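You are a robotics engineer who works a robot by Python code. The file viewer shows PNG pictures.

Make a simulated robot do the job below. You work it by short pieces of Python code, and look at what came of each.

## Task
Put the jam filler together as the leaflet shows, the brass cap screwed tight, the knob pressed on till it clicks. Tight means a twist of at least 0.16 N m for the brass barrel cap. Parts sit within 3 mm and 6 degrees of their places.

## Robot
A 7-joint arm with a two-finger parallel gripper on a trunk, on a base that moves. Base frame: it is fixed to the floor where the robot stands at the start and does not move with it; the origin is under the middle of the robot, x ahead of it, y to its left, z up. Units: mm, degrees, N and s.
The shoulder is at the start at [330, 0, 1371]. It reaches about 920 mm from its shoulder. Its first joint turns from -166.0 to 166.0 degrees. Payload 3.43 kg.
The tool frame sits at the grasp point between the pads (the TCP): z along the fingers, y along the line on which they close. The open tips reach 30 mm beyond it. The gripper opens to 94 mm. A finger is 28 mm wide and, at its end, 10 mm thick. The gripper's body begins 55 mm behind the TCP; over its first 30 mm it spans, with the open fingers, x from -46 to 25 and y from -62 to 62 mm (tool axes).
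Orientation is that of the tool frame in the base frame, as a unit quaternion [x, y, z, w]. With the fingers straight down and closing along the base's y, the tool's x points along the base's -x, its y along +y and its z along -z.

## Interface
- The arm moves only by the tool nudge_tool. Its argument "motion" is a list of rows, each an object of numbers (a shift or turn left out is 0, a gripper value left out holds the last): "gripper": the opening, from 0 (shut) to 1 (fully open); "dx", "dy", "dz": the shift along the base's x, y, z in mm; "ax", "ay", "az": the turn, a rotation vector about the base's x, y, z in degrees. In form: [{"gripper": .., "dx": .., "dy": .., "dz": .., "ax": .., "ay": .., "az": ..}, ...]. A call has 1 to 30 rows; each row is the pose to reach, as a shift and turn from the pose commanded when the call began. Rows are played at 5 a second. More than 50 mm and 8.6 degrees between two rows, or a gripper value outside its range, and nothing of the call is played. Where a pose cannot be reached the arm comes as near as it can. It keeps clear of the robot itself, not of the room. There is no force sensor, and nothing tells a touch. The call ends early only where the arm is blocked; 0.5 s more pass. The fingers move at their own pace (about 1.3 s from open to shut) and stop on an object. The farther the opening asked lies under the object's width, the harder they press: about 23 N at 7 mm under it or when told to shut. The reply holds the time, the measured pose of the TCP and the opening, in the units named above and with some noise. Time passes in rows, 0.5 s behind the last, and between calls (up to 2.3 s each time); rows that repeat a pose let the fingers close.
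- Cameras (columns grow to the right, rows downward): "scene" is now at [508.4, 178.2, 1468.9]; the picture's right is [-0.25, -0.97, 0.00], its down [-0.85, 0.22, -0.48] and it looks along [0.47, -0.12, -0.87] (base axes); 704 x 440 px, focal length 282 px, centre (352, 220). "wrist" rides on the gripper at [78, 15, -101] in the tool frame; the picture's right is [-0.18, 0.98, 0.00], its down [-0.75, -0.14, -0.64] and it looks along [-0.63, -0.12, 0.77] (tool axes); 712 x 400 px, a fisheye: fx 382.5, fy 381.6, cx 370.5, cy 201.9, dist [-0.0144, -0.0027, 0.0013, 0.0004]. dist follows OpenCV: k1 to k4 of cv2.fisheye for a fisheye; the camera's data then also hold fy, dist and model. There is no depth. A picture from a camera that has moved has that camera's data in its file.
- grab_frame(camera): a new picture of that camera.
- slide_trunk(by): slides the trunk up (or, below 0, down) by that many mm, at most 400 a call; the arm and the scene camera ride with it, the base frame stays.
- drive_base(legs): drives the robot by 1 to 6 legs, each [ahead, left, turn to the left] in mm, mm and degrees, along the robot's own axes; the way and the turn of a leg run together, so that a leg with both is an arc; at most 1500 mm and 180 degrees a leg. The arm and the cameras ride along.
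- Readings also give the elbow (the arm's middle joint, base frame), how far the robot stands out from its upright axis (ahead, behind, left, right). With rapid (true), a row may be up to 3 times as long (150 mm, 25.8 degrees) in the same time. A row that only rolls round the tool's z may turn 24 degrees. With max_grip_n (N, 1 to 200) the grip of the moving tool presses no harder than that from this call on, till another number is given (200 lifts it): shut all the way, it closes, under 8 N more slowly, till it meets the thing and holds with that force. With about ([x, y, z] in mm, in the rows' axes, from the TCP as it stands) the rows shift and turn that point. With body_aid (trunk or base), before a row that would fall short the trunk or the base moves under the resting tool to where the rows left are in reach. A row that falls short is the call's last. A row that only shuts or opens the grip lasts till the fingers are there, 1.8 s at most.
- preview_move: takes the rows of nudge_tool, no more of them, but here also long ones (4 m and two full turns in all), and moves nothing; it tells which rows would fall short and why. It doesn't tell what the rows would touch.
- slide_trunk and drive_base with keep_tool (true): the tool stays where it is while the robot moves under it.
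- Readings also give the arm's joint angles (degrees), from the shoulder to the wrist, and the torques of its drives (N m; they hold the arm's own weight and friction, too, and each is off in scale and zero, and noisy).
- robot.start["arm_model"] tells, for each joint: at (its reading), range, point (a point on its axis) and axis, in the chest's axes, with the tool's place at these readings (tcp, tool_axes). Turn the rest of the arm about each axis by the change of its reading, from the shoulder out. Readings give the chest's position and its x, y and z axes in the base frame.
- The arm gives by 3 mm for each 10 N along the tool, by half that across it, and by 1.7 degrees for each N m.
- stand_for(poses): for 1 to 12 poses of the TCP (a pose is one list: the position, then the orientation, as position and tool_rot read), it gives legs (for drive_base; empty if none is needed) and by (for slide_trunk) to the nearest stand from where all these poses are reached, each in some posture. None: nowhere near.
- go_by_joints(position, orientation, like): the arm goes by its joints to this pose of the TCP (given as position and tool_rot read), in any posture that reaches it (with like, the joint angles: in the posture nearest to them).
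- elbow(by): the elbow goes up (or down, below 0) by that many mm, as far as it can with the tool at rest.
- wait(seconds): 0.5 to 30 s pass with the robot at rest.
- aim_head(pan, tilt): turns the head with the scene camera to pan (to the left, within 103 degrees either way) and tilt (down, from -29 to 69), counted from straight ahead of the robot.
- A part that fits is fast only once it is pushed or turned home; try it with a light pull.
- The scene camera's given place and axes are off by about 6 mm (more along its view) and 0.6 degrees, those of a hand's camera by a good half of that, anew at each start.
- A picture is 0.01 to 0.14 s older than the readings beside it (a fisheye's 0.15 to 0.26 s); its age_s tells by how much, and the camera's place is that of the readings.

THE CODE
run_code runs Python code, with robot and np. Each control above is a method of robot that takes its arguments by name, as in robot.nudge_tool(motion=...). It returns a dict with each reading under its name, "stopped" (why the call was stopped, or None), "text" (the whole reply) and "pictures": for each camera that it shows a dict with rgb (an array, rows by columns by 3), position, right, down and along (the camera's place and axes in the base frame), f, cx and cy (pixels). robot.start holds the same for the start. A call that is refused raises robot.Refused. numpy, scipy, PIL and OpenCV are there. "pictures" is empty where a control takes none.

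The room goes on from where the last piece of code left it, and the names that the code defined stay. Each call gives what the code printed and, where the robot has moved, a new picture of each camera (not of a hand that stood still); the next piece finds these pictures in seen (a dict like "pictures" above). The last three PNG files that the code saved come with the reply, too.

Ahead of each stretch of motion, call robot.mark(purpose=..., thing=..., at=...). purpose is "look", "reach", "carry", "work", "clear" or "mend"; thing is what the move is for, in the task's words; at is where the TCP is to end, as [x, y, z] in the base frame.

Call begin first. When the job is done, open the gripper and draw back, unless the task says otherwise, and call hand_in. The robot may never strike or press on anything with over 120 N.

Request:
begin()

```text
The code runs in /workdir/runs/start0.
t: 0.0
position: [671.6, 402.4, 1242.0]
tool_rot: [0.0, 1.0, 0.0, -0.001]
finger_gap: 94.1
joint angles: [-90.5, 82.5, 67.6, 82.8, -79.1, -111.0, 11.2]
joint torques: [-0.78, 20.82, -7.77, 1.12, -0.73, -0.08, 0.12]
elbow: [361.8, 368.9, 1337.8]
trunk travel left (down, up): [-566.0, 44.0]
robot x, y, heading: [3.3, 2.2, -0.0]
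stands out: [717.0, 450.0, 511.0, 290.0]
chest position: [330.1, 0.2, 1370.5]
chest axes: [[1.0, 0.0, -0.0001], [0.0, 1.0, -0.0002], [0.0001, 0.0002, 1.0]]
head pan, tilt: [-14.5, 61.0]
at 0 s; pictures: scene, wrist
```

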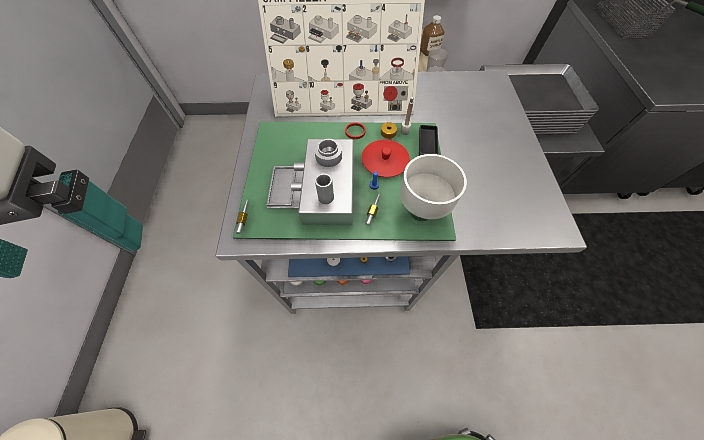

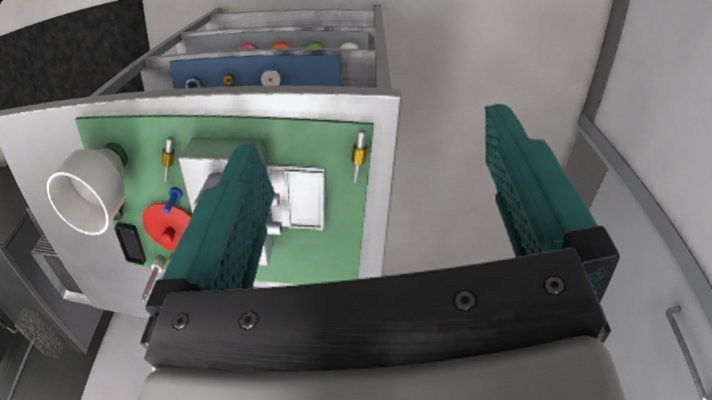

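```python
from PIL import Image
import cv2, json
s=robot.start
print({k:v for k,v in s.items() if k not in('pictures','text')})
for c,p in s['pictures'].items():
    print(c,{k:v for k,v in p.items() if k!='rgb'})
im=Image.fromarray(s['pictures']['scene']['rgb'])
im.crop((240,0,480,130)).resize((1680,910),Image.LANCZOS).save('a.png')
im.crop((220,90,480,300)).resize((1560,1260),Image.LANCZOS).save('b.png')
```

```text
{'stopped': None, 't': 0.0, 'position': [671.6, 402.4, 1242.0], 'tool_rot': [0.0, 1.0, 0.0, -0.001], 'finger_gap': 94.1, 'joint angles': [-90.5, 82.5, 67.6, 82.8, -79.1, -111.0, 11.2], 'joint torques': [-0.78, 20.82, -7.77, 1.12, -0.73, -0.08, 0.12], 'elbow': [361.8, 368.9, 1337.8], 'trunk travel left (down, up)': [-566.0, 44.0], 'robot x, y, heading': [3.3, 2.2, -0.0], 'stands out': [717.0, 450.0, 511.0, 290.0], 'chest position': [330.1, 0.2, 1370.5], 'chest axes': [[1.0, 0.0, -0.0001], [0.0, 1.0, -0.0002], [0.0001, 0.0002, 1.0]], 'head pan, tilt': [-14.5, 61.0], 'arm_model': {'at': [-90.49, 82.46, 67.62, 82.82, -79.06, -110.97, 11.19], 'range': [[-164.0, 164.0], [-66.0, 124.0], [-147.0, 147.0], [2.0, 147.0], [-164.0, 164.0], [-115.0, 115.0], [-172.0, 172.0]], 'point': [[-0.2, -0.2, 100.3], [-0.2, -0.2, 0.3], [-1.1, 110.1, -14.3], [31.4, 369.7, -34.2], [123.1, 425.4, -3.1], [340.6, 402.6, 77.0], [340.6, 402.6, 7.0]], 'axis': [[0.0001, 0.0002, -1.0], [1.0, 0.0085, 0.0001], [-0.0084, 0.9913, -0.131], [0.3818, -0.1179, -0.9167], [0.9159, 0.1812, 0.3582], [0.1941, -0.981, 0.0], [0.0003, 0.0001, -1.0]], 'slides': [False, False, False, False, False, False, False], 'tcp': [340.6, 402.6, -128.0], 'tool_axes': [[-1.0, 0.0, -0.0003], [0.0, 1.0, 0.0001], [0.0003, 0.0001, -1.0]]}}
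scene {'position': array([ 508.4,  178.2, 1468.9]), 'right': array([-2.502e-01, -9.682e-01,  2.000e-04]), 'down': array([-0.8468,  0.2187, -0.4848]), 'along': array([ 0.4693, -0.1215, -0.8746]), 'f': 281.9, 'cx': 352.0, 'cy': 220.0, 'age_s': 0.023}
wrist {'position': array([ 593.3,  419.7, 1343.5]), 'right': array([ 1.844e-01,  9.828e-01, -4.000e-04]), 'down': array([ 0.7543, -0.1412,  0.6412]), 'along': array([ 0.6302, -0.1185, -0.7673]), 'f': 382.5, 'cx': 370.5, 'cy': 201.9, 'fy': 381.6, 'dist': array([-0.0144, -0.0027,  0.0013,  0.0004]), 'model': 'fisheye', 'age_s': 0.183}
at 0 s; pictures: a.png, b.png
```

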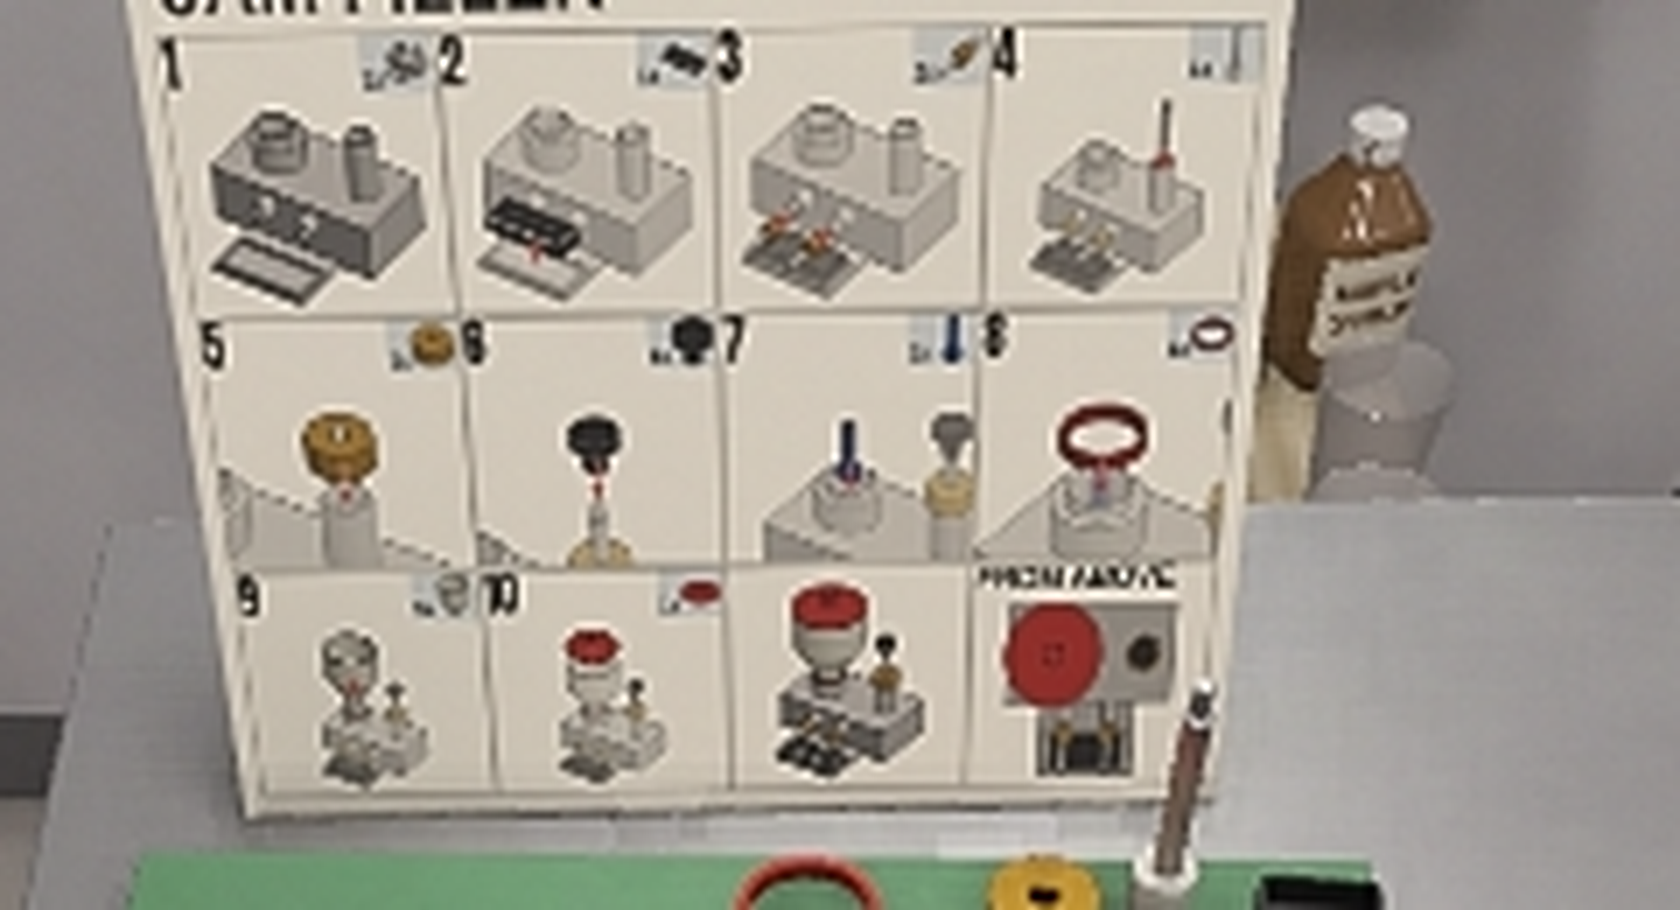

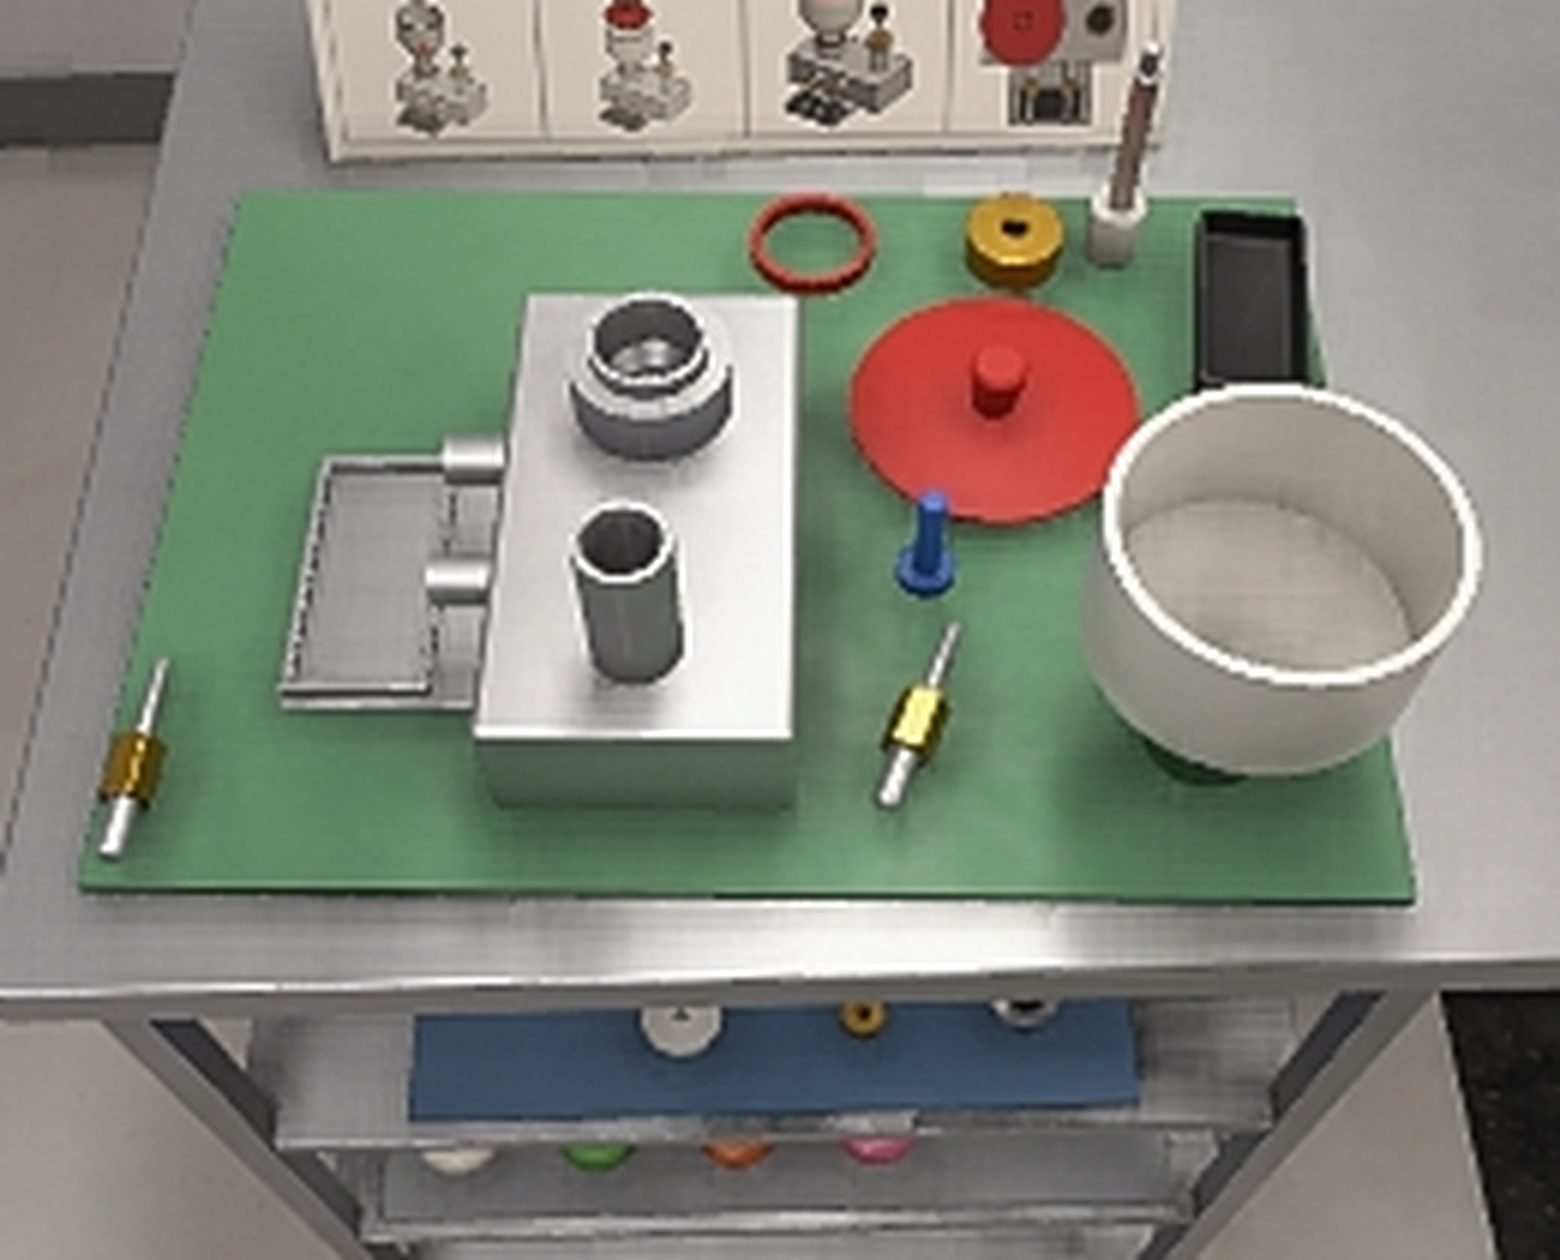

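```python
def grab(cam,n=1):
    ps=[robot.grab_frame(camera=cam)['pictures'][cam] for i in range(n)]
    p=dict(ps[-1]); p['rgb']=np.mean([q['rgb'].astype(float) for q in ps],0).round().astype(np.uint8)
    for k in('position','right','down','along'): p[k]=np.mean([q[k] for q in ps],0)
    return p
def crop(p,box,name,scale=None,grid=False):
    im=Image.fromarray(p['rgb'] if isinstance(p,dict) else p)
    w,h=box[2]-box[0],box[3]-box[1]
    if scale is None: scale=max(1,int(min(1500/w,1100/h)))
    im=im.crop(box).resize((w*scale,h*scale),Image.BICUBIC)
    if grid:
        from PIL import ImageDraw
        d=ImageDraw.Draw(im)
        st=grid if grid>1 else 10
        for x in range((box[0]//st+1)*st,box[2],st):
            X=(x-box[0]+.5)*scale; d.line([(X,0),(X,8)],fill=(255,255,0)); d.text((X+2,8),str(x),fill=(255,255,0))
        for y in range((box[1]//st+1)*st,box[3],st):
            Y=(y-box[1]+.5)*scale; d.line([(0,Y),(8,Y)],fill=(255,255,0)); d.text((10,Y-4),str(y),fill=(255,255,0))
    im.save(name)
S0=grab('scene',6); W0=grab('wrist',6)
crop(W0,(0,0,400,340),'a.png')
crop(S0,(255,0,430,120),'b.png')
crop(W0,(30,110,230,320),'c.png')
```

```text
at 0 s; pictures: a.png, b.png, c.png
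```

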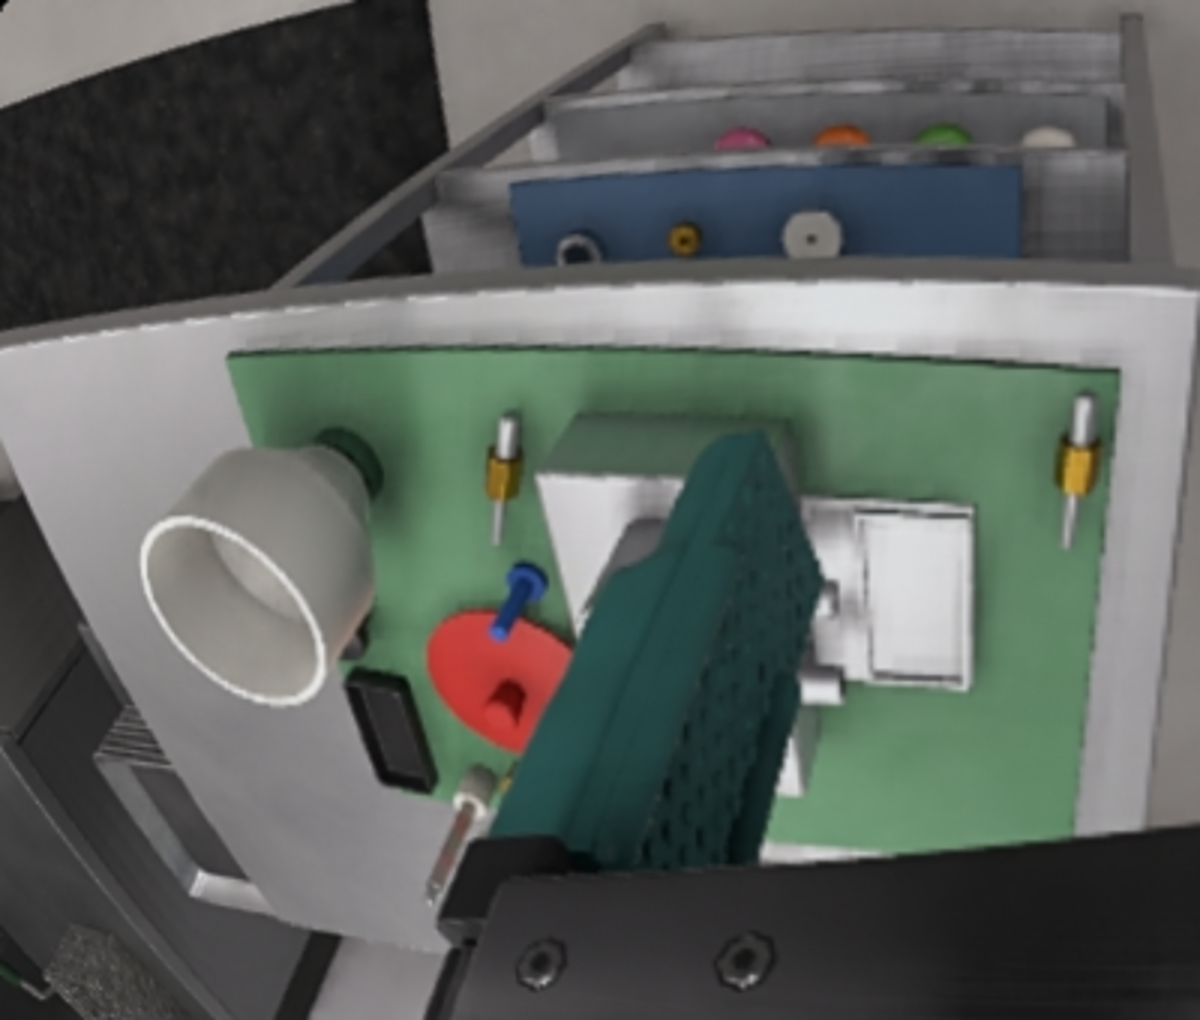

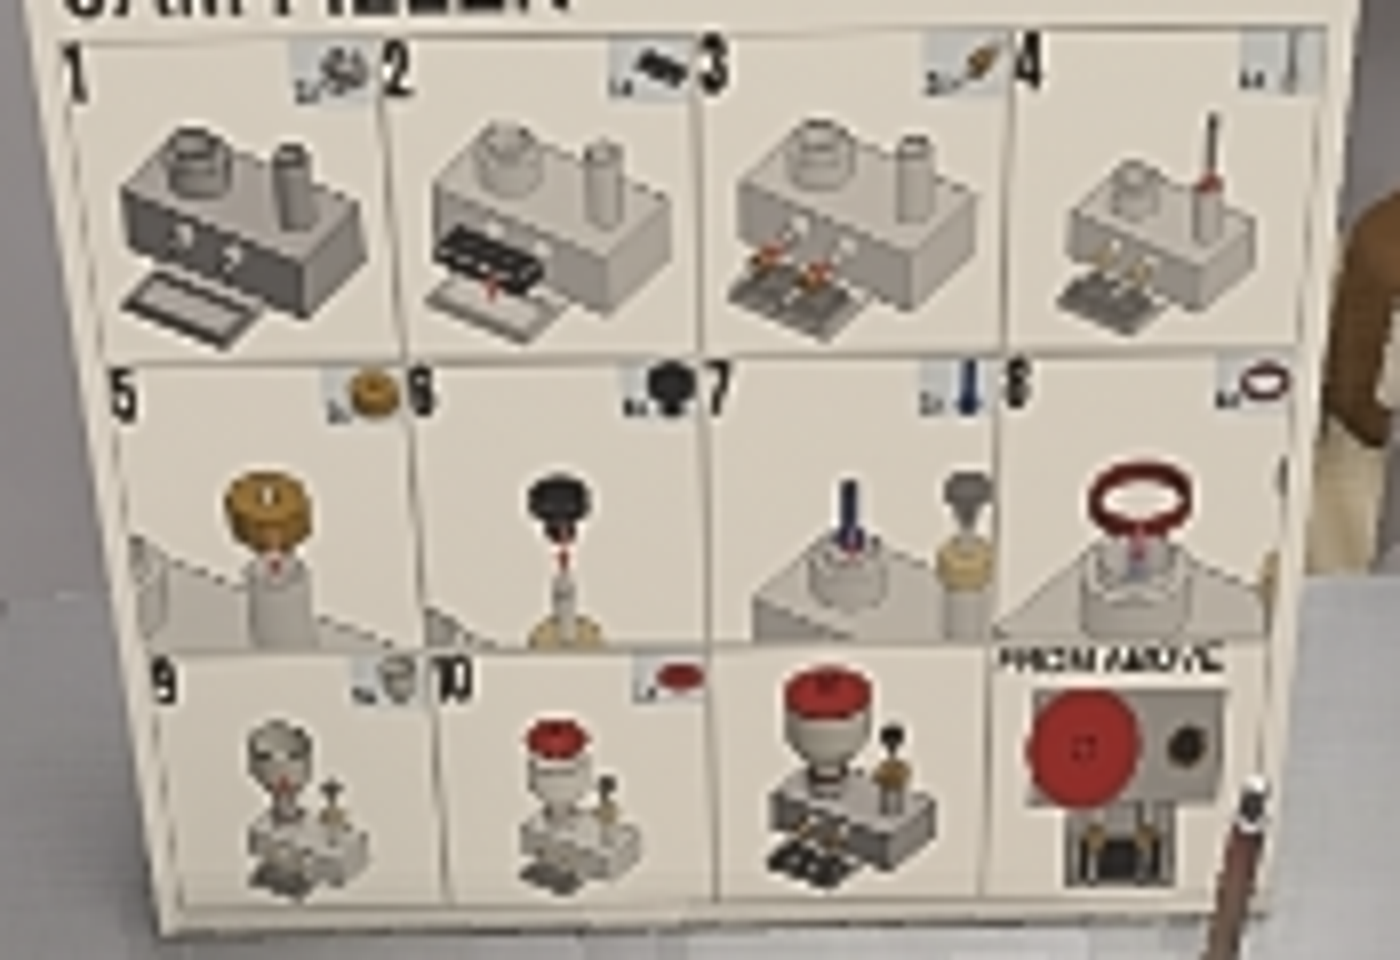

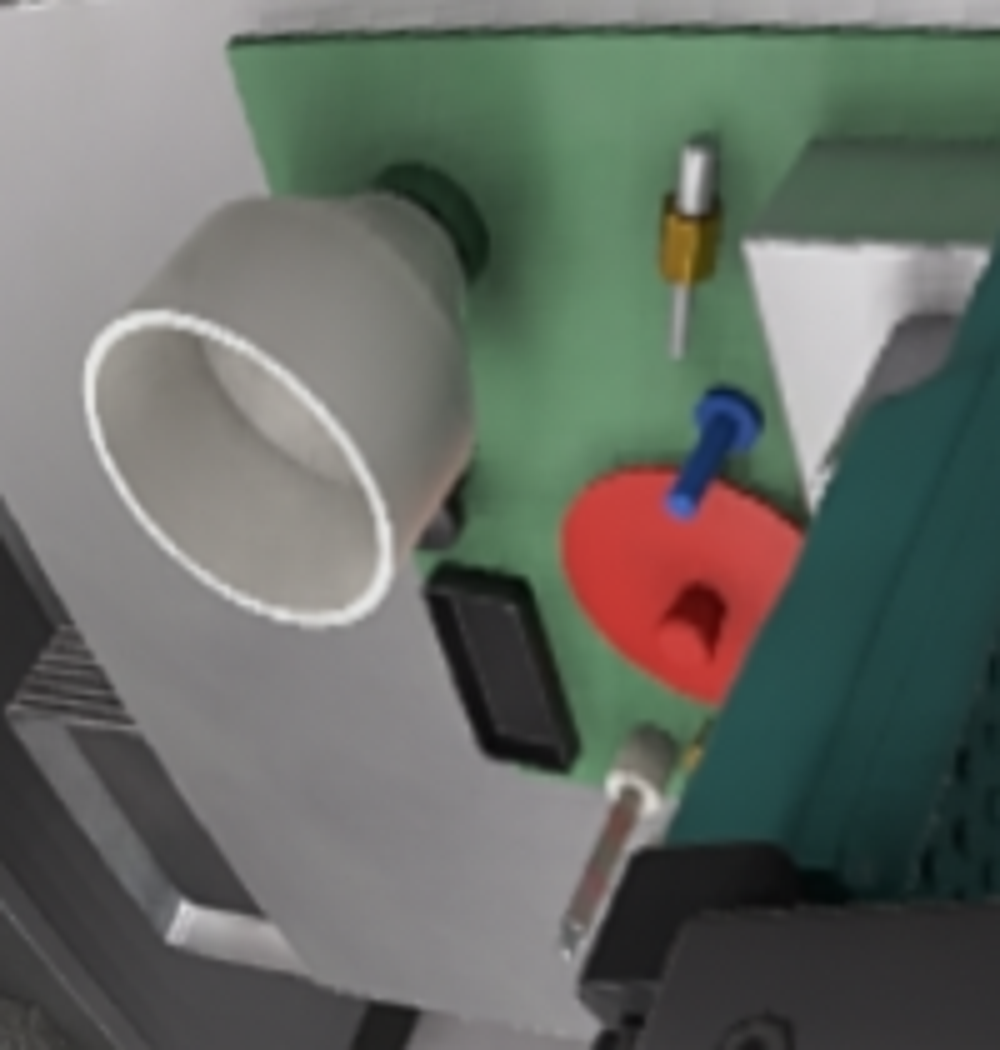

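```python
from scipy.spatial.transform import Rotation as Rot
from scipy.optimize import least_squares
np.set_printoptions(precision=2,suppress=True,linewidth=160)
def camR(p):
    R=np.array([p['right'],p['down'],p['along']],float).T
    u,_,vt=np.linalg.svd(R); return u@vt
def ray(p,u,v):
    if p.get('model')=='fisheye':
        x=(u-p['cx'])/p['f']; y=(v-p['cy'])/p['fy']; td=np.hypot(x,y); t=td; k=p['dist']
        for i in range(20): t=td/(1+k[0]*t**2+k[1]*t**4+k[2]*t**6+k[3]*t**8)
        d=np.array([x/td*np.sin(t),y/td*np.sin(t),np.cos(t)])
    else:
        d=np.array([(u-p['cx'])/p['f'],(v-p['cy'])/p['f'],1.]); d/=np.linalg.norm(d)
    return camR(p)@d
def proj(p,X):
    X=np.asarray(X,float); c=(X-p['position'])@camR(p)
    if p.get('model')=='fisheye':
        r=np.hypot(c[...,0],c[...,1]); t=np.arctan2(r,c[...,2]); k=p['dist']
        td=t*(1+k[0]*t**2+k[1]*t**4+k[2]*t**6+k[3]*t**8)
        return np.stack([p['cx']+p['f']*td*c[...,0]/r,p['cy']+p['fy']*td*c[...,1]/r],-1)
    return np.stack([p['cx']+p['f']*c[...,0]/c[...,2],p['cy']+p['f']*c[...,1]/c[...,2]],-1)
def onz(p,u,v,z):
    d=ray(p,u,v); return p['position']+d*(z-p['position'][2])/d[2]
def tri(obs):
    A=np.zeros((3,3));b=np.zeros(3)
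    for p,u,v in obs:
        d=ray(p,u,v);M=np.eye(3)-np.outer(d,d);A+=M;b+=M@p['position']
    X=np.linalg.solve(A,b)
    return X,[ (proj(p,X)-[u,v]).round(1).tolist() for p,u,v in obs]
crop(S0,(225,110,365,250),'a.png',grid=10,scale=9)
crop(S0,(335,90,475,250),'b.png',grid=10,scale=8)
crop(W0,(40,90,400,310),'c.png',grid=10,scale=5)
```

```text
at 0 s; pictures: a.png, b.png, c.png
```

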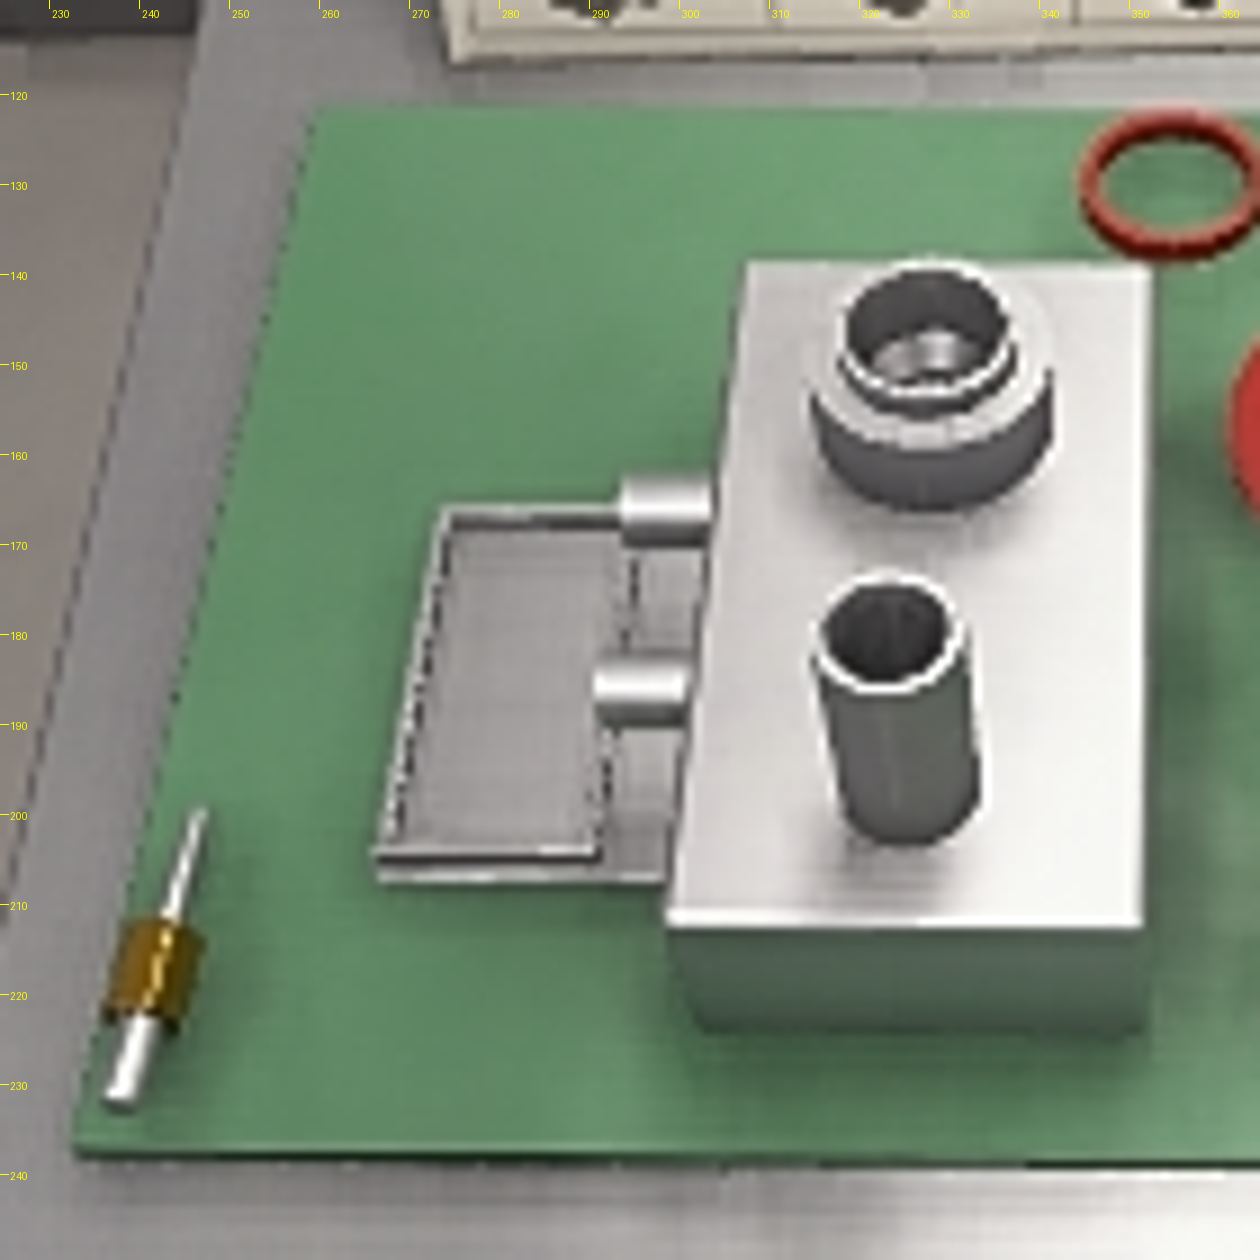

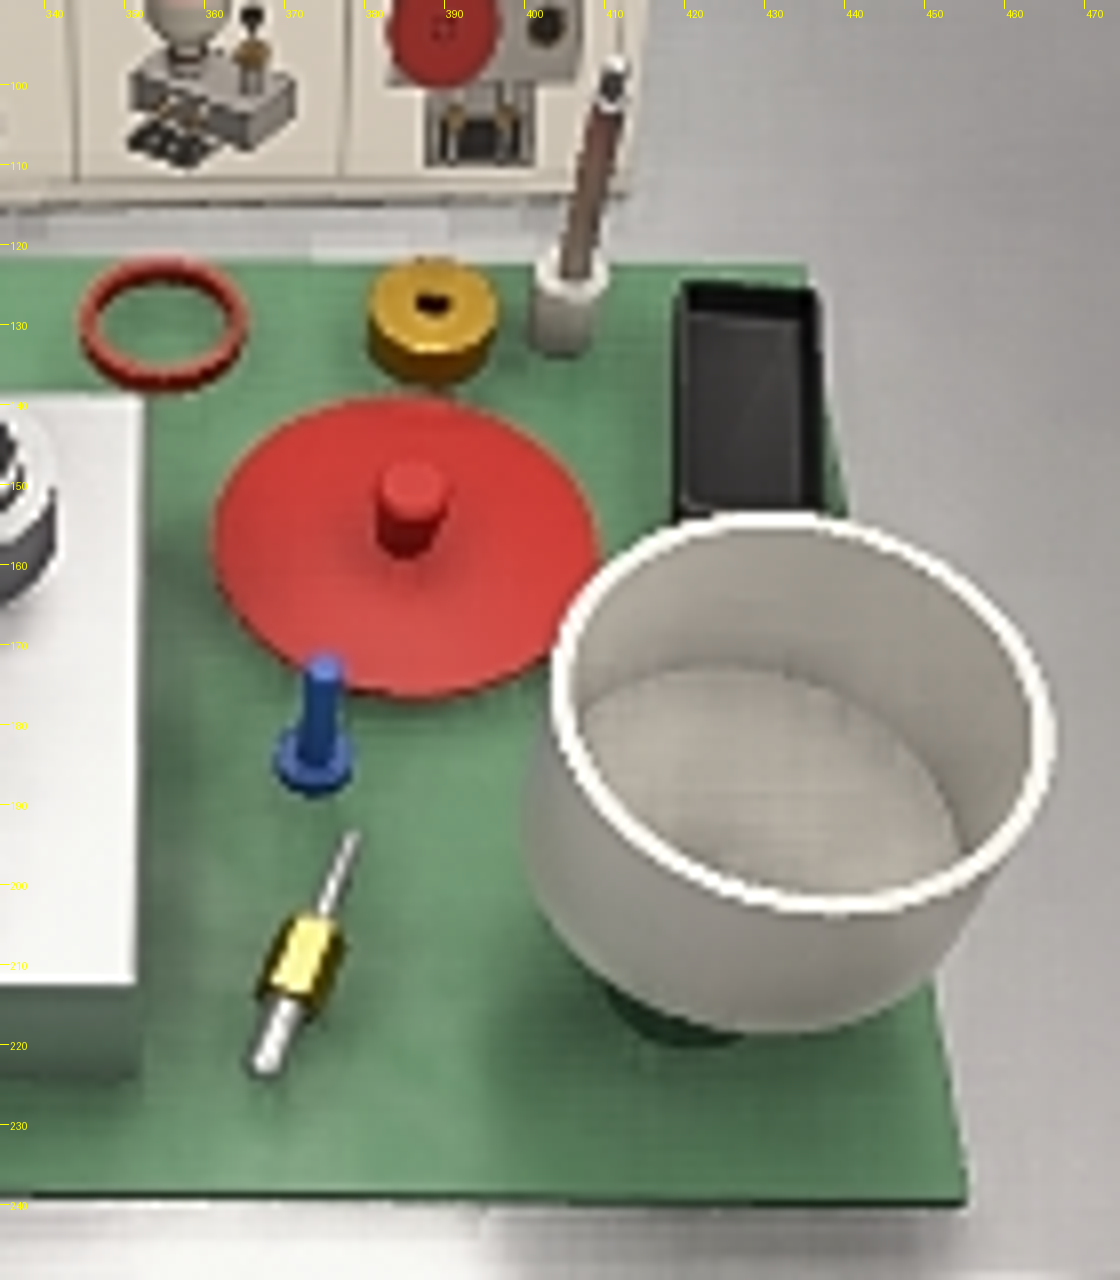

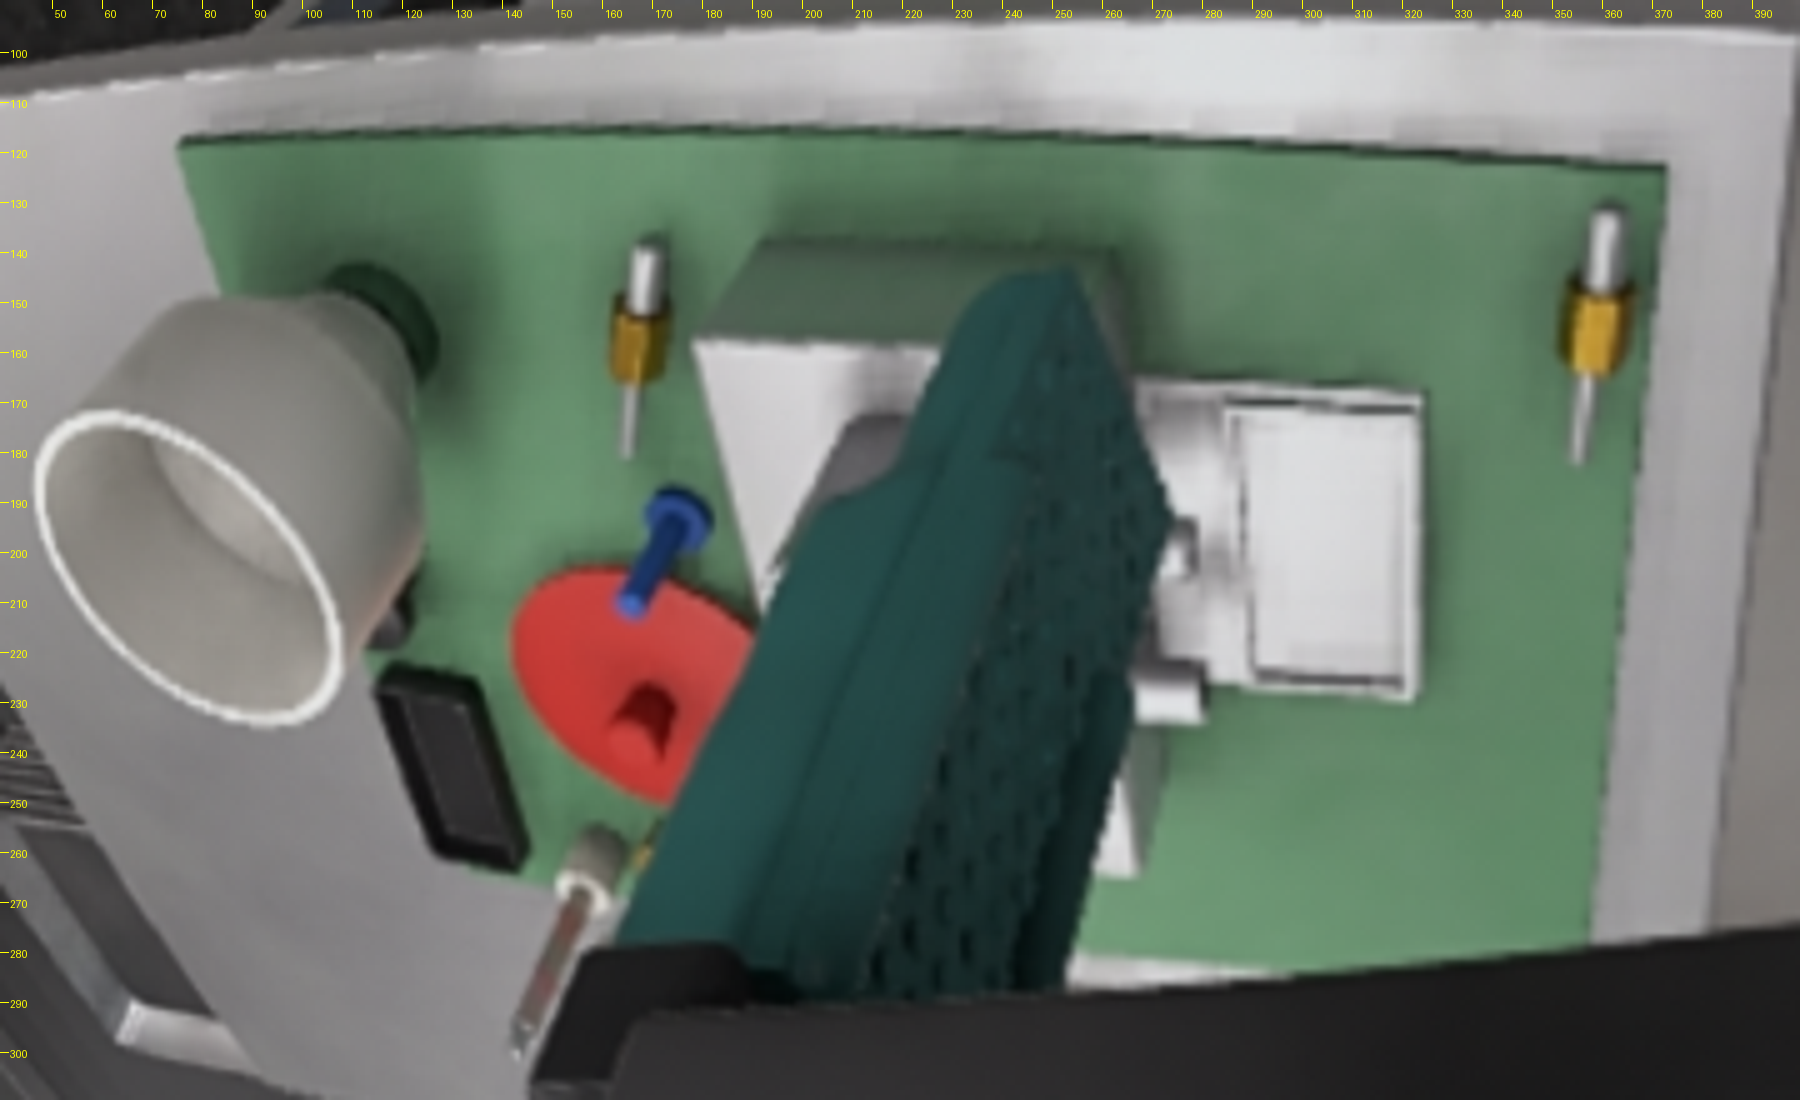

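```python
C0={'matNL':((232.7,236.8),(372.8,123.5)),'matNR':((455.3,238.8),(75,119)),'bodyNR':((351.3,212.3),(178,157.5)),
'valve':((375,173),(166,210.3)),'rod':((411,97.5),(143,300)),'lidknob':((386,150.5),(166,238)),
'nozL':((246.7,199.5),(355,182)),'nozR':((378.7,193.5),(164.7,181)),'frameNL':((266,204),(324,171)),'bodyFL':((307.7,138.6),(267,264.5)),
'frameFL':((273.7,165.7),(322,229.5)),'hop':((434.8,178.5),(77,203)),'port2':((293.5,166),(280.5,228))}
for k,(a,b) in C0.items():
    print(k,*tri([(S0,*a),(W0,*b)]))
```

```text
matNL [845.96 375.66 875.88] [[0.3, 2.5], [0.2, 4.2]]
matNR [ 715.77 -127.63  863.22] [[0.3, 2.9], [0.3, 3.8]]
bodyNR [810.58 100.77 928.55] [[0.4, 2.8], [0.4, 4.3]]
valve [907.1   15.85 919.43] [[0.5, 3.2], [0.6, 4.7]]
rod [1066.97 -124.21  983.83] [[0.6, 4.0], [0.8, 4.8]]
lidknob [980.5  -37.66 905.38] [[0.5, 3.3], [0.6, 4.6]]
nozL [933.31 332.78 887.23] [[0.6, 2.5], [0.5, 4.1]]
nozR [873.06  13.81 880.48] [[0.4, 2.7], [0.4, 4.0]]
frameNL [910.56 289.8  881.43] [[0.6, 3.2], [0.5, 5.2]]
bodyFL [1048.53  154.18  930.65] [[0.9, 3.2], [0.8, 4.6]]
frameFL [1024.32  256.16  884.29] [[0.7, 2.6], [0.7, 4.0]]
hop [806.86 -77.32 995.93] [[0.4, 3.3], [0.6, 4.4]]
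port2 [976.83 204.14 921.29] [[0.8, 3.1], [0.7, 4.8]]
at 0 s; pictures: none, as the robot has not moved
```

```python
r=robot.grab_frame(camera='wrist'); print(r.keys()); print(r['text'])
for i in range(4):
    r=robot.grab_frame(camera='wrist'); p=r['pictures']['wrist']; print(r.get('position'),r.get('tool_rot'),p['position'],p['along']*100,p['right']*100)
def corr(p,e):
    q=dict(p); R=camR(p); q['position']=p['position']+R@e[:3]; R2=R@Rot.from_rotvec(np.radians(e[3:6])).as_matrix()
    q['right'],q['down'],q['along']=R2.T; return q
keys=list(C0)
X0=np.array([tri([(S0,*C0[k][0]),(W0,*C0[k][1])])[0] for k in keys])
def res(x):
    S=corr(S0,x[:6]);W=corr(W0,x[6:12]);X=x[12:].reshape(-1,3);o=[]
    for k,P in zip(keys,X): o+=list((proj(S,P)-C0[k][0])/.4)+list((proj(W,P)-C0[k][1])/.5)
    D=dict(zip(keys,X))
    o+=[(D['matNL'][2]-D['matNR'][2])/.2,(D['bodyNR'][2]-D['bodyFL'][2])/.2,(D['nozL'][2]-D['nozR'][2])/.5,(D['frameNL'][2]-D['frameFL'][2])/.5]
    o+=list(x[:3]/[4,4,7])+list(x[3:6]/.45)+list(x[6:9]/[2.5,2.5,4])+list(x[9:12]/.3)
    return np.array(o)
sol=least_squares(res,np.r_[np.zeros(12),X0.ravel()]);x=sol.x
print(x[:12],sol.cost)
for k,P in zip(keys,x[12:].reshape(-1,3)): print(k,P)
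eS=x[:6].copy();eW=x[6:12].copy()
```

```text
dict_keys(['stopped', 'text', 'taken', 'pictures'])
taken
None None [ 593.3  419.7 1343.5] [ 63.02 -11.85 -76.73] [18.44 98.28 -0.04]
None None [ 593.3  419.7 1343.5] [ 63.02 -11.85 -76.73] [18.44 98.28 -0.04]
None None [ 593.3  419.7 1343.5] [ 63.02 -11.85 -76.73] [18.44 98.28 -0.04]
None None [ 593.3  419.7 1343.5] [ 63.02 -11.85 -76.73] [18.44 98.28 -0.04]
[ 1.18  2.5   5.6  -0.63  0.1   0.17  0.42  1.12 -1.27 -0.19 -0.01 -0.16] 6.790081424668075
matNL [847.45 375.2  866.16]
matNR [ 711.58 -124.42  866.16]
bodyNR [807.83  99.98 926.89]
valve [903.36  15.87 918.17]
rod [1061.52 -122.49  982.68]
lidknob [976.11 -37.15 904.2 ]
nozL [934.3  331.71 879.81]
nozR [869.28  13.96 879.81]
frameNL [909.34 288.63 876.34]
bodyFL [1046.36  153.03  926.89]
frameFL [1025.97  254.43  876.42]
hop [802.37 -74.82 997.08]
port2 [975.52 202.73 916.77]
at 0 s; pictures: none, as the robot has not moved
```

```python
AM=robot.start['arm_model']
q0=np.array(AM['at']);QR=np.array(AM['range']);PT=np.array(AM['point']);AX=np.array(AM['axis']);AX/=np.linalg.norm(AX,axis=1)[:,None]
T0=np.array(AM['tcp']);R0=np.array(AM['tool_axes']).T
def fk(q,full=False):
    R=np.eye(3);t=np.zeros(3);pts=[];axs=[]
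    for i in range(7):
        pts.append(R@PT[i]+t);axs.append(R@AX[i])
        Ri=Rot.from_rotvec(AX[i]*np.radians(q[i]-q0[i])).as_matrix()
        t=t+R@(PT[i]-Ri@PT[i]);R=R@Ri
    if full: return R@T0+t,R@R0,np.array(pts),np.array(axs)
    return R@T0+t,R@R0
def Rdown(yaw):  # yaw 0: closing along base y, camera on robot's side
    return Rot.from_euler('z',yaw,degrees=True).as_matrix()@np.diag([-1.,1,-1])
def quat(R): return Rot.from_matrix(R).as_quat().tolist()
S0c=corr(S0,eS);W0c=corr(W0,eW)
TH=-14.5
def tf(X):
    c,s=np.cos(np.radians(TH)),np.sin(np.radians(TH));X=np.asarray(X);return np.array([c*X[0]+s*X[1],-s*X[0]+c*X[1],X[2]])
zm=867
pts={'matNL':(232.7,236.8,zm),'matNR':(455.3,238.8,zm),'matFL':(259.5,121.5,zm),'matFR':(435.3,122.5,zm),
'tabNL':(215.5,254.5,zm-3),'tabNR':(586,247,zm-3),
'bNL':(298.5,212,927),'bNR':(351.3,212.3,927),'bFL':(307.7,138.6,927),'bFR':(352.5,139,927),
'barrelBase':(325.3,196,927),'bossBase':(328,156,927),'frNL':(266,204,876),'frFL':(273.7,165.7,876),'frNR':(291.5,204.3,876),
'ring':(355,129.5,zm+6),'cap':(388.5,127.5,zm+18),'piston':(404.5,131,zm),'trayFL':(419.5,124.7,zm+12),'trayFR':(437,125.3,zm+12),
'lid':(385.3,157.5,zm+8),'valve':(373.6,184.5,zm+3),'nozL':(241.7,217,zm+8),'nozR':(372,209.5,zm+8),'leafL':(274,116,zm-3),'leafR':(413,114,zm-3),'basefront':(490,435,250)}
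for k,(u,v,z) in pts.items(): P=onz(S0c,u,v,z);print(k,P,tf(P))
for k,(u,v,z) in {'trayNL':(135,224.5,zm+12),'trayNR':(114,227,zm+12),'trayFL':(145.5,263,zm+12),'trayFR':(126,261,zm+12),'knob':(114,211,zm+20)}.items(): P=onz(W0c,u,v,z);print(k,P,tf(P))
P=[[1030,-100,900]+quat(Rdown(TH)),[990,-150,905]+quat(Rdown(TH)),[900,345,900]+quat(Rdown(TH)),[800,-75,1000]+quat(Rdown(TH)),[1000,110,1150]+quat(Rdown(TH)),[870,135,1100]+quat(Rdown(TH))]
print(robot.stand_for(poses=P))
```

```text
matNL [847.17 374.96 867.  ] [726.31 575.13 867.  ]
matNR [ 711.21 -123.98  867.  ] [719.6   58.04 867.  ]
matFL [1209.77  276.05  867.  ] [1102.11  570.16  867.  ]
matFR [1074.13 -225.86  867.  ] [1096.47   50.27  867.  ]
tabNL [813.81 416.23 864.  ] [683.68 606.73 864.  ]
tabNR [ 617.12 -407.12  864.  ] [ 699.4  -239.63  864.  ]
bNL [837.51 211.88 927.  ] [757.78 414.82 927.  ]
bNR [807.43 100.03 927.  ] [756.67 299.   927.  ]
bFL [1046.21  153.05  927.  ] [974.57 410.13 927.  ]
bFR [1015.85   42.5   927.  ] [972.85 295.49 927.  ]
barrelBase [863.54 146.23 927.  ] [799.42 357.78 927.  ]
bossBase [976.67 115.17 927.  ] [916.73 356.04 927.  ]
frNL [911.21 288.17 876.  ] [810.04 507.14 876.  ]
frFL [1025.1   255.08  876.  ] [928.58 503.62 876.  ]
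frNR [894.6  228.11 876.  ] [808.99 444.84 876.  ]
ring [1100.71   12.64  873.  ] [1062.48  287.83  873.  ]
cap [1072.16  -77.79  885.  ] [1057.49  193.14  885.  ]
piston [1064.66 -126.17  867.  ] [1062.34  144.42  867.  ]
trayFL [1066.01 -170.28  879.  ] [1074.69  102.05  879.  ]
trayFR [1051.02 -218.1   879.  ] [1072.15   52.    879.  ]
lid [977.92 -38.94 875.  ] [956.52 207.15 875.  ]
valve [904.31  15.77 870.  ] [871.55 241.69 870.  ]
nozL [890.1  348.49 875.  ] [774.49 560.26 875.  ]
nozR [831.31  42.16 875.  ] [794.27 248.96 875.  ]
leafL [1225.61  231.89  864.  ] [1128.52  531.37  864.  ]
leafR [1127.62 -176.54  864.  ] [1135.91  111.42  864.  ]
basefront [ 202.35 -237.31  250.  ] [ 255.32 -179.09  250.  ]
trayNL [ 952.52 -118.13  879.  ] [951.76 124.12 879.  ]
trayNR [ 950.26 -181.03  879.  ] [965.31  62.66 879.  ]
trayFL [1061.93 -167.16  879.  ] [1069.96  104.05  879.  ]
trayFR [1050.45 -222.41  879.  ] [1072.67   47.69  879.  ]
knob [ 905.82 -139.98  887.  ] [912.01  91.27 887.  ]
{'stopped': None, 'text': 'legs: [[225.0, 0.0, 0.0]]\nby: 0.0', 'legs': [[225.0, 0.0, 0.0]], 'by': 0.0, 'pictures': {}}
at 0 s; pictures: scene, wrist
```

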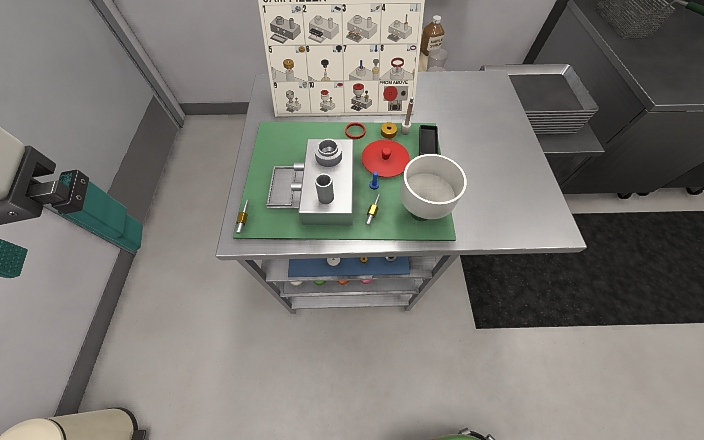

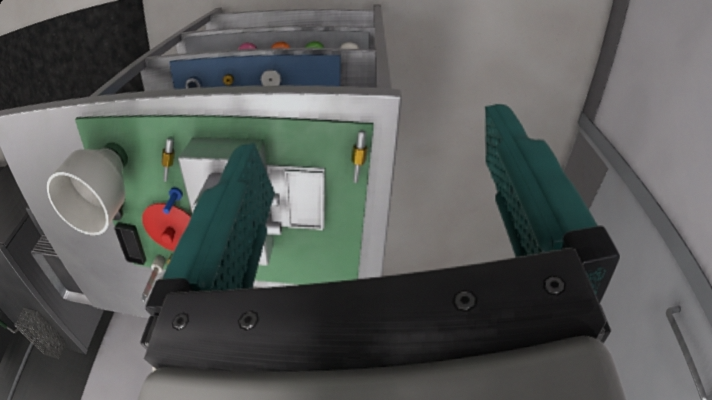

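```python
def ft(a,b,z):
    c,s=np.cos(np.radians(TH)),np.sin(np.radians(TH));return np.array([c*a-s*b,s*a+c*b,z],float)
def ik(q,p,R,it=60):
    q=np.array(q,float);mid=QR.mean(1);rng=QR[:,1]-QR[:,0]
    for i in range(it):
        t,Rc,pts,axs=fk(q,True)
        e=np.r_[(p-t)/300,Rot.from_matrix(R@Rc.T).as_rotvec()]
        if np.linalg.norm(e)<1e-5:break
        J=np.vstack([np.cross(axs,t-pts).T/300,axs.T])
        dq=J.T@np.linalg.solve(J@J.T+1e-4*np.eye(6),e)
        dq=np.degrees(dq);dq*=min(1,5/abs(dq).max())
        q=np.clip(q+dq,QR[:,0],QR[:,1])
    return q,np.linalg.norm(e)
tasks=[('tray',1005,78,905,0),('trayput',869,474,910,0),('nozL',774,560,900,0),('port',896,455,940,90),('nozR',794,249,900,0),('port',838,455,940,90),
('piston',1062,144,980,0),('barrel',799,357,1100,0),('cap',1057,193,900,0),('cap2',799,357,1010,0),('knob',912,91,905,0),('valve',871,241,920,0),('boss',917,356,1000,0),('ring',1062,288,898,0),('hop',796,183,1005,0),('hopput',917,411,1130,0),('lid',956,207,915,0),('lidput',917,356,1150,0)]
for ch in ([555,0,1371],[555,80,1371],[530,0,1321]):
    q=q0.copy();print(ch)
    pp=fk(q)[0];yy=0
    for n,a,b,z,y in tasks:
        p=ft(a,b,z)-ch
        for s in np.linspace(0,1,12)[1:]:
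            q,e=ik(q,pp+(p-pp)*s,Rdown(yy+(TH+y-yy)*s))
        pp=p;yy=TH+y
        print(' ',n,q.round(),round(e,3),(fk(q,True)[2][3]+ch).round())
for u,v in[(130,255),(70,400),(185,113)]:print(onz(S0c,u,v,0))
```

```text
[555, 0, 1371]
  tray [-29.  50.  85.  84. -50. -90. -38.] 0.0 [ 822.  108. 1135.]
  trayput [-81.  60.  96.  83. -61. -81.   8.] 0.0 [ 644.  310. 1184.]
  nozL [-94.  62.  99.  79. -64. -77.  24.] 0.0 [ 572.  327. 1194.]
  port [-77.  51.  81.  86. -51. -94. -80.] 0.0 [ 655.  277. 1144.]
  nozR [-83.  57. 117. 118. -49. -86. -30.] 0.0 [ 623.  296. 1155.]
  port [-89.  50.  86.  95. -50. -96. -78.] 0.0 [ 598.  284. 1133.]
  piston [-30.  62.  83.  78. -61. -91. -31.] 0.0 [ 858.  132. 1200.]
  barrel [ -87.   69.   88.  123.  -74. -103.  -19.] 0.0 [ 608.  346. 1243.]
  cap [-34.  56.  85.  70. -56. -83. -22.] 0.0 [ 832.  142. 1166.]
  cap2 [-90.  65. 100. 118. -64. -93. -15.] 0.0 [ 592.  335. 1211.]
  knob [-46.  45.  96. 103. -45. -96. -43.] 0.0 [ 761.  159. 1105.]
  valve [-71.  54. 104. 109. -51. -91. -28.] 0.0 [ 686.  265. 1144.]
  boss [-70.  63.  91.  99. -64. -93. -14.] 0.0 [ 702.  299. 1205.]
  ring [-40.  58.  85.  63. -59. -80. -10.] 0.0 [ 822.  175. 1179.]
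  hop [ -72.   57.  104.  132.  -56. -102.  -46.] 0.0 [ 685.  278. 1159.]
  hopput [ -71.   75.   81.   98.  -76. -101.  -10.] 0.0 [ 707.  328. 1280.]
  lid [-52.  55.  96.  94. -54. -88. -30.] 0.0 [ 768.  215. 1154.]
  lidput [ -67.   75.   79.  105.  -78. -104.  -20.] 0.0 [ 727.  318. 1281.]
[555, 80, 1371]
  tray [-15.  52.  81.  75. -51. -88. -43.] 0.0 [ 849.  121. 1145.]
  trayput [-77.  59.  99.  91. -59. -83.  -5.] 0.0 [ 664.  378. 1176.]
  nozL [-93.  62. 104.  91. -61. -78.  10.] 0.0 [ 575.  405. 1190.]
  port [-73.  47.  82.  94. -47. -98. -89.] 0.0 [ 671.  331. 1122.]
  nozR [-70.  53. 115. 118. -46. -89. -42.] 0.0 [ 683.  338. 1134.]
  port [ -85.   46.   89.  103.  -46. -100.  -89.] 0.0 [ 614.  341. 1112.]
  piston [-18.  61.  79.  72. -60. -91. -36.] 0.0 [ 879.  148. 1200.]
  barrel [ -76.   65.   87.  128.  -72. -107.  -33.] 0.0 [ 670.  400. 1218.]
  cap [-23.  56.  81.  65. -55. -83. -28.] 0.0 [ 854.  165. 1166.]
  cap2 [-81.  62. 100. 123. -61. -98. -28.] 0.0 [ 644.  393. 1189.]
  knob [-29.  44.  89.  97. -44. -96. -50.] 0.0 [ 797.  174. 1104.]
  valve [-59.  50. 101. 109. -49. -94. -38.] 0.0 [ 731.  299. 1126.]
  boss [-62.  60.  90. 102. -61. -96. -24.] 0.0 [ 740.  346. 1187.]
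  ring [-31.  57.  82.  62. -57. -81. -17.] 0.0 [ 843.  209. 1173.]
  hop [ -55.   51.  100.  129.  -54. -107.  -57.] 0.0 [ 748.  293. 1134.]
  hopput [ -63.   71.   78.  103.  -73. -106.  -21.] 0.0 [ 747.  378. 1257.]
  lid [-41.  52.  91.  92. -52. -90. -37.] 0.0 [ 801.  241. 1142.]
  lidput [ -57.   71.   75.  108.  -75. -109.  -31.] 0.0 [ 775.  358. 1257.]
[530, 0, 1321]
  tray [-27.  56.  83.  83. -55. -92. -39.] 0.0 [ 823.  108. 1118.]
  trayput [-77.  63.  91.  83. -64. -86.   7.] 0.0 [ 640.  315. 1154.]
  nozL [-91.  65.  93.  81. -65. -83.  22.] 0.0 [ 564.  334. 1160.]
  port [-73.  56.  77.  85. -55. -98. -82.] 0.0 [ 658.  287. 1121.]
  nozR [-79.  59. 108. 120. -54. -91. -31.] 0.0 [ 622.  299. 1120.]
  port [ -83.   54.   81.   95.  -54. -100.  -81.] 0.0 [ 603.  296. 1107.]
  piston [-28.  67.  79.  75. -65. -93. -30.] 0.0 [ 851.  126. 1181.]
  barrel [ -82.   71.   79.  119.  -78. -108.  -19.] 0.0 [ 617.  345. 1210.]
  cap [-32.  61.  82.  69. -60. -86. -22.] 0.0 [ 826.  141. 1144.]
  cap2 [-85.  67.  91. 117. -69. -99. -16.] 0.0 [ 596.  336. 1174.]
  knob [-41.  51.  91. 104. -52. -98. -45.] 0.0 [ 771.  162. 1088.]
  valve [-66.  57.  97. 110. -57. -95. -29.] 0.0 [ 689.  268. 1117.]
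  boss [-66.  67.  85.  97. -68. -97. -14.] 0.0 [ 703.  298. 1180.]
  ring [-38.  63.  82.  62. -62. -84.  -9.] 0.0 [ 816.  173. 1156.]
  hop [ -66.   60.   94.  131.  -64. -106.  -48.] 0.0 [ 695.  276. 1133.]
  hopput [ -66.   78.   75.   93.  -79. -105.   -9.] 0.0 [ 709.  320. 1255.]
  lid [-49.  59.  90.  94. -59. -92. -30.] 0.0 [ 766.  215. 1129.]
  lidput [ -63.   78.   73.   99.  -81. -108.  -18.] 0.0 [ 728.  309. 1257.]
[1370.85 1218.54    0.  ]
[ 718.35 1399.54    0.  ]
[2458.86  945.66    0.  ]
at 0 s; pictures: none, as the robot has not moved
```

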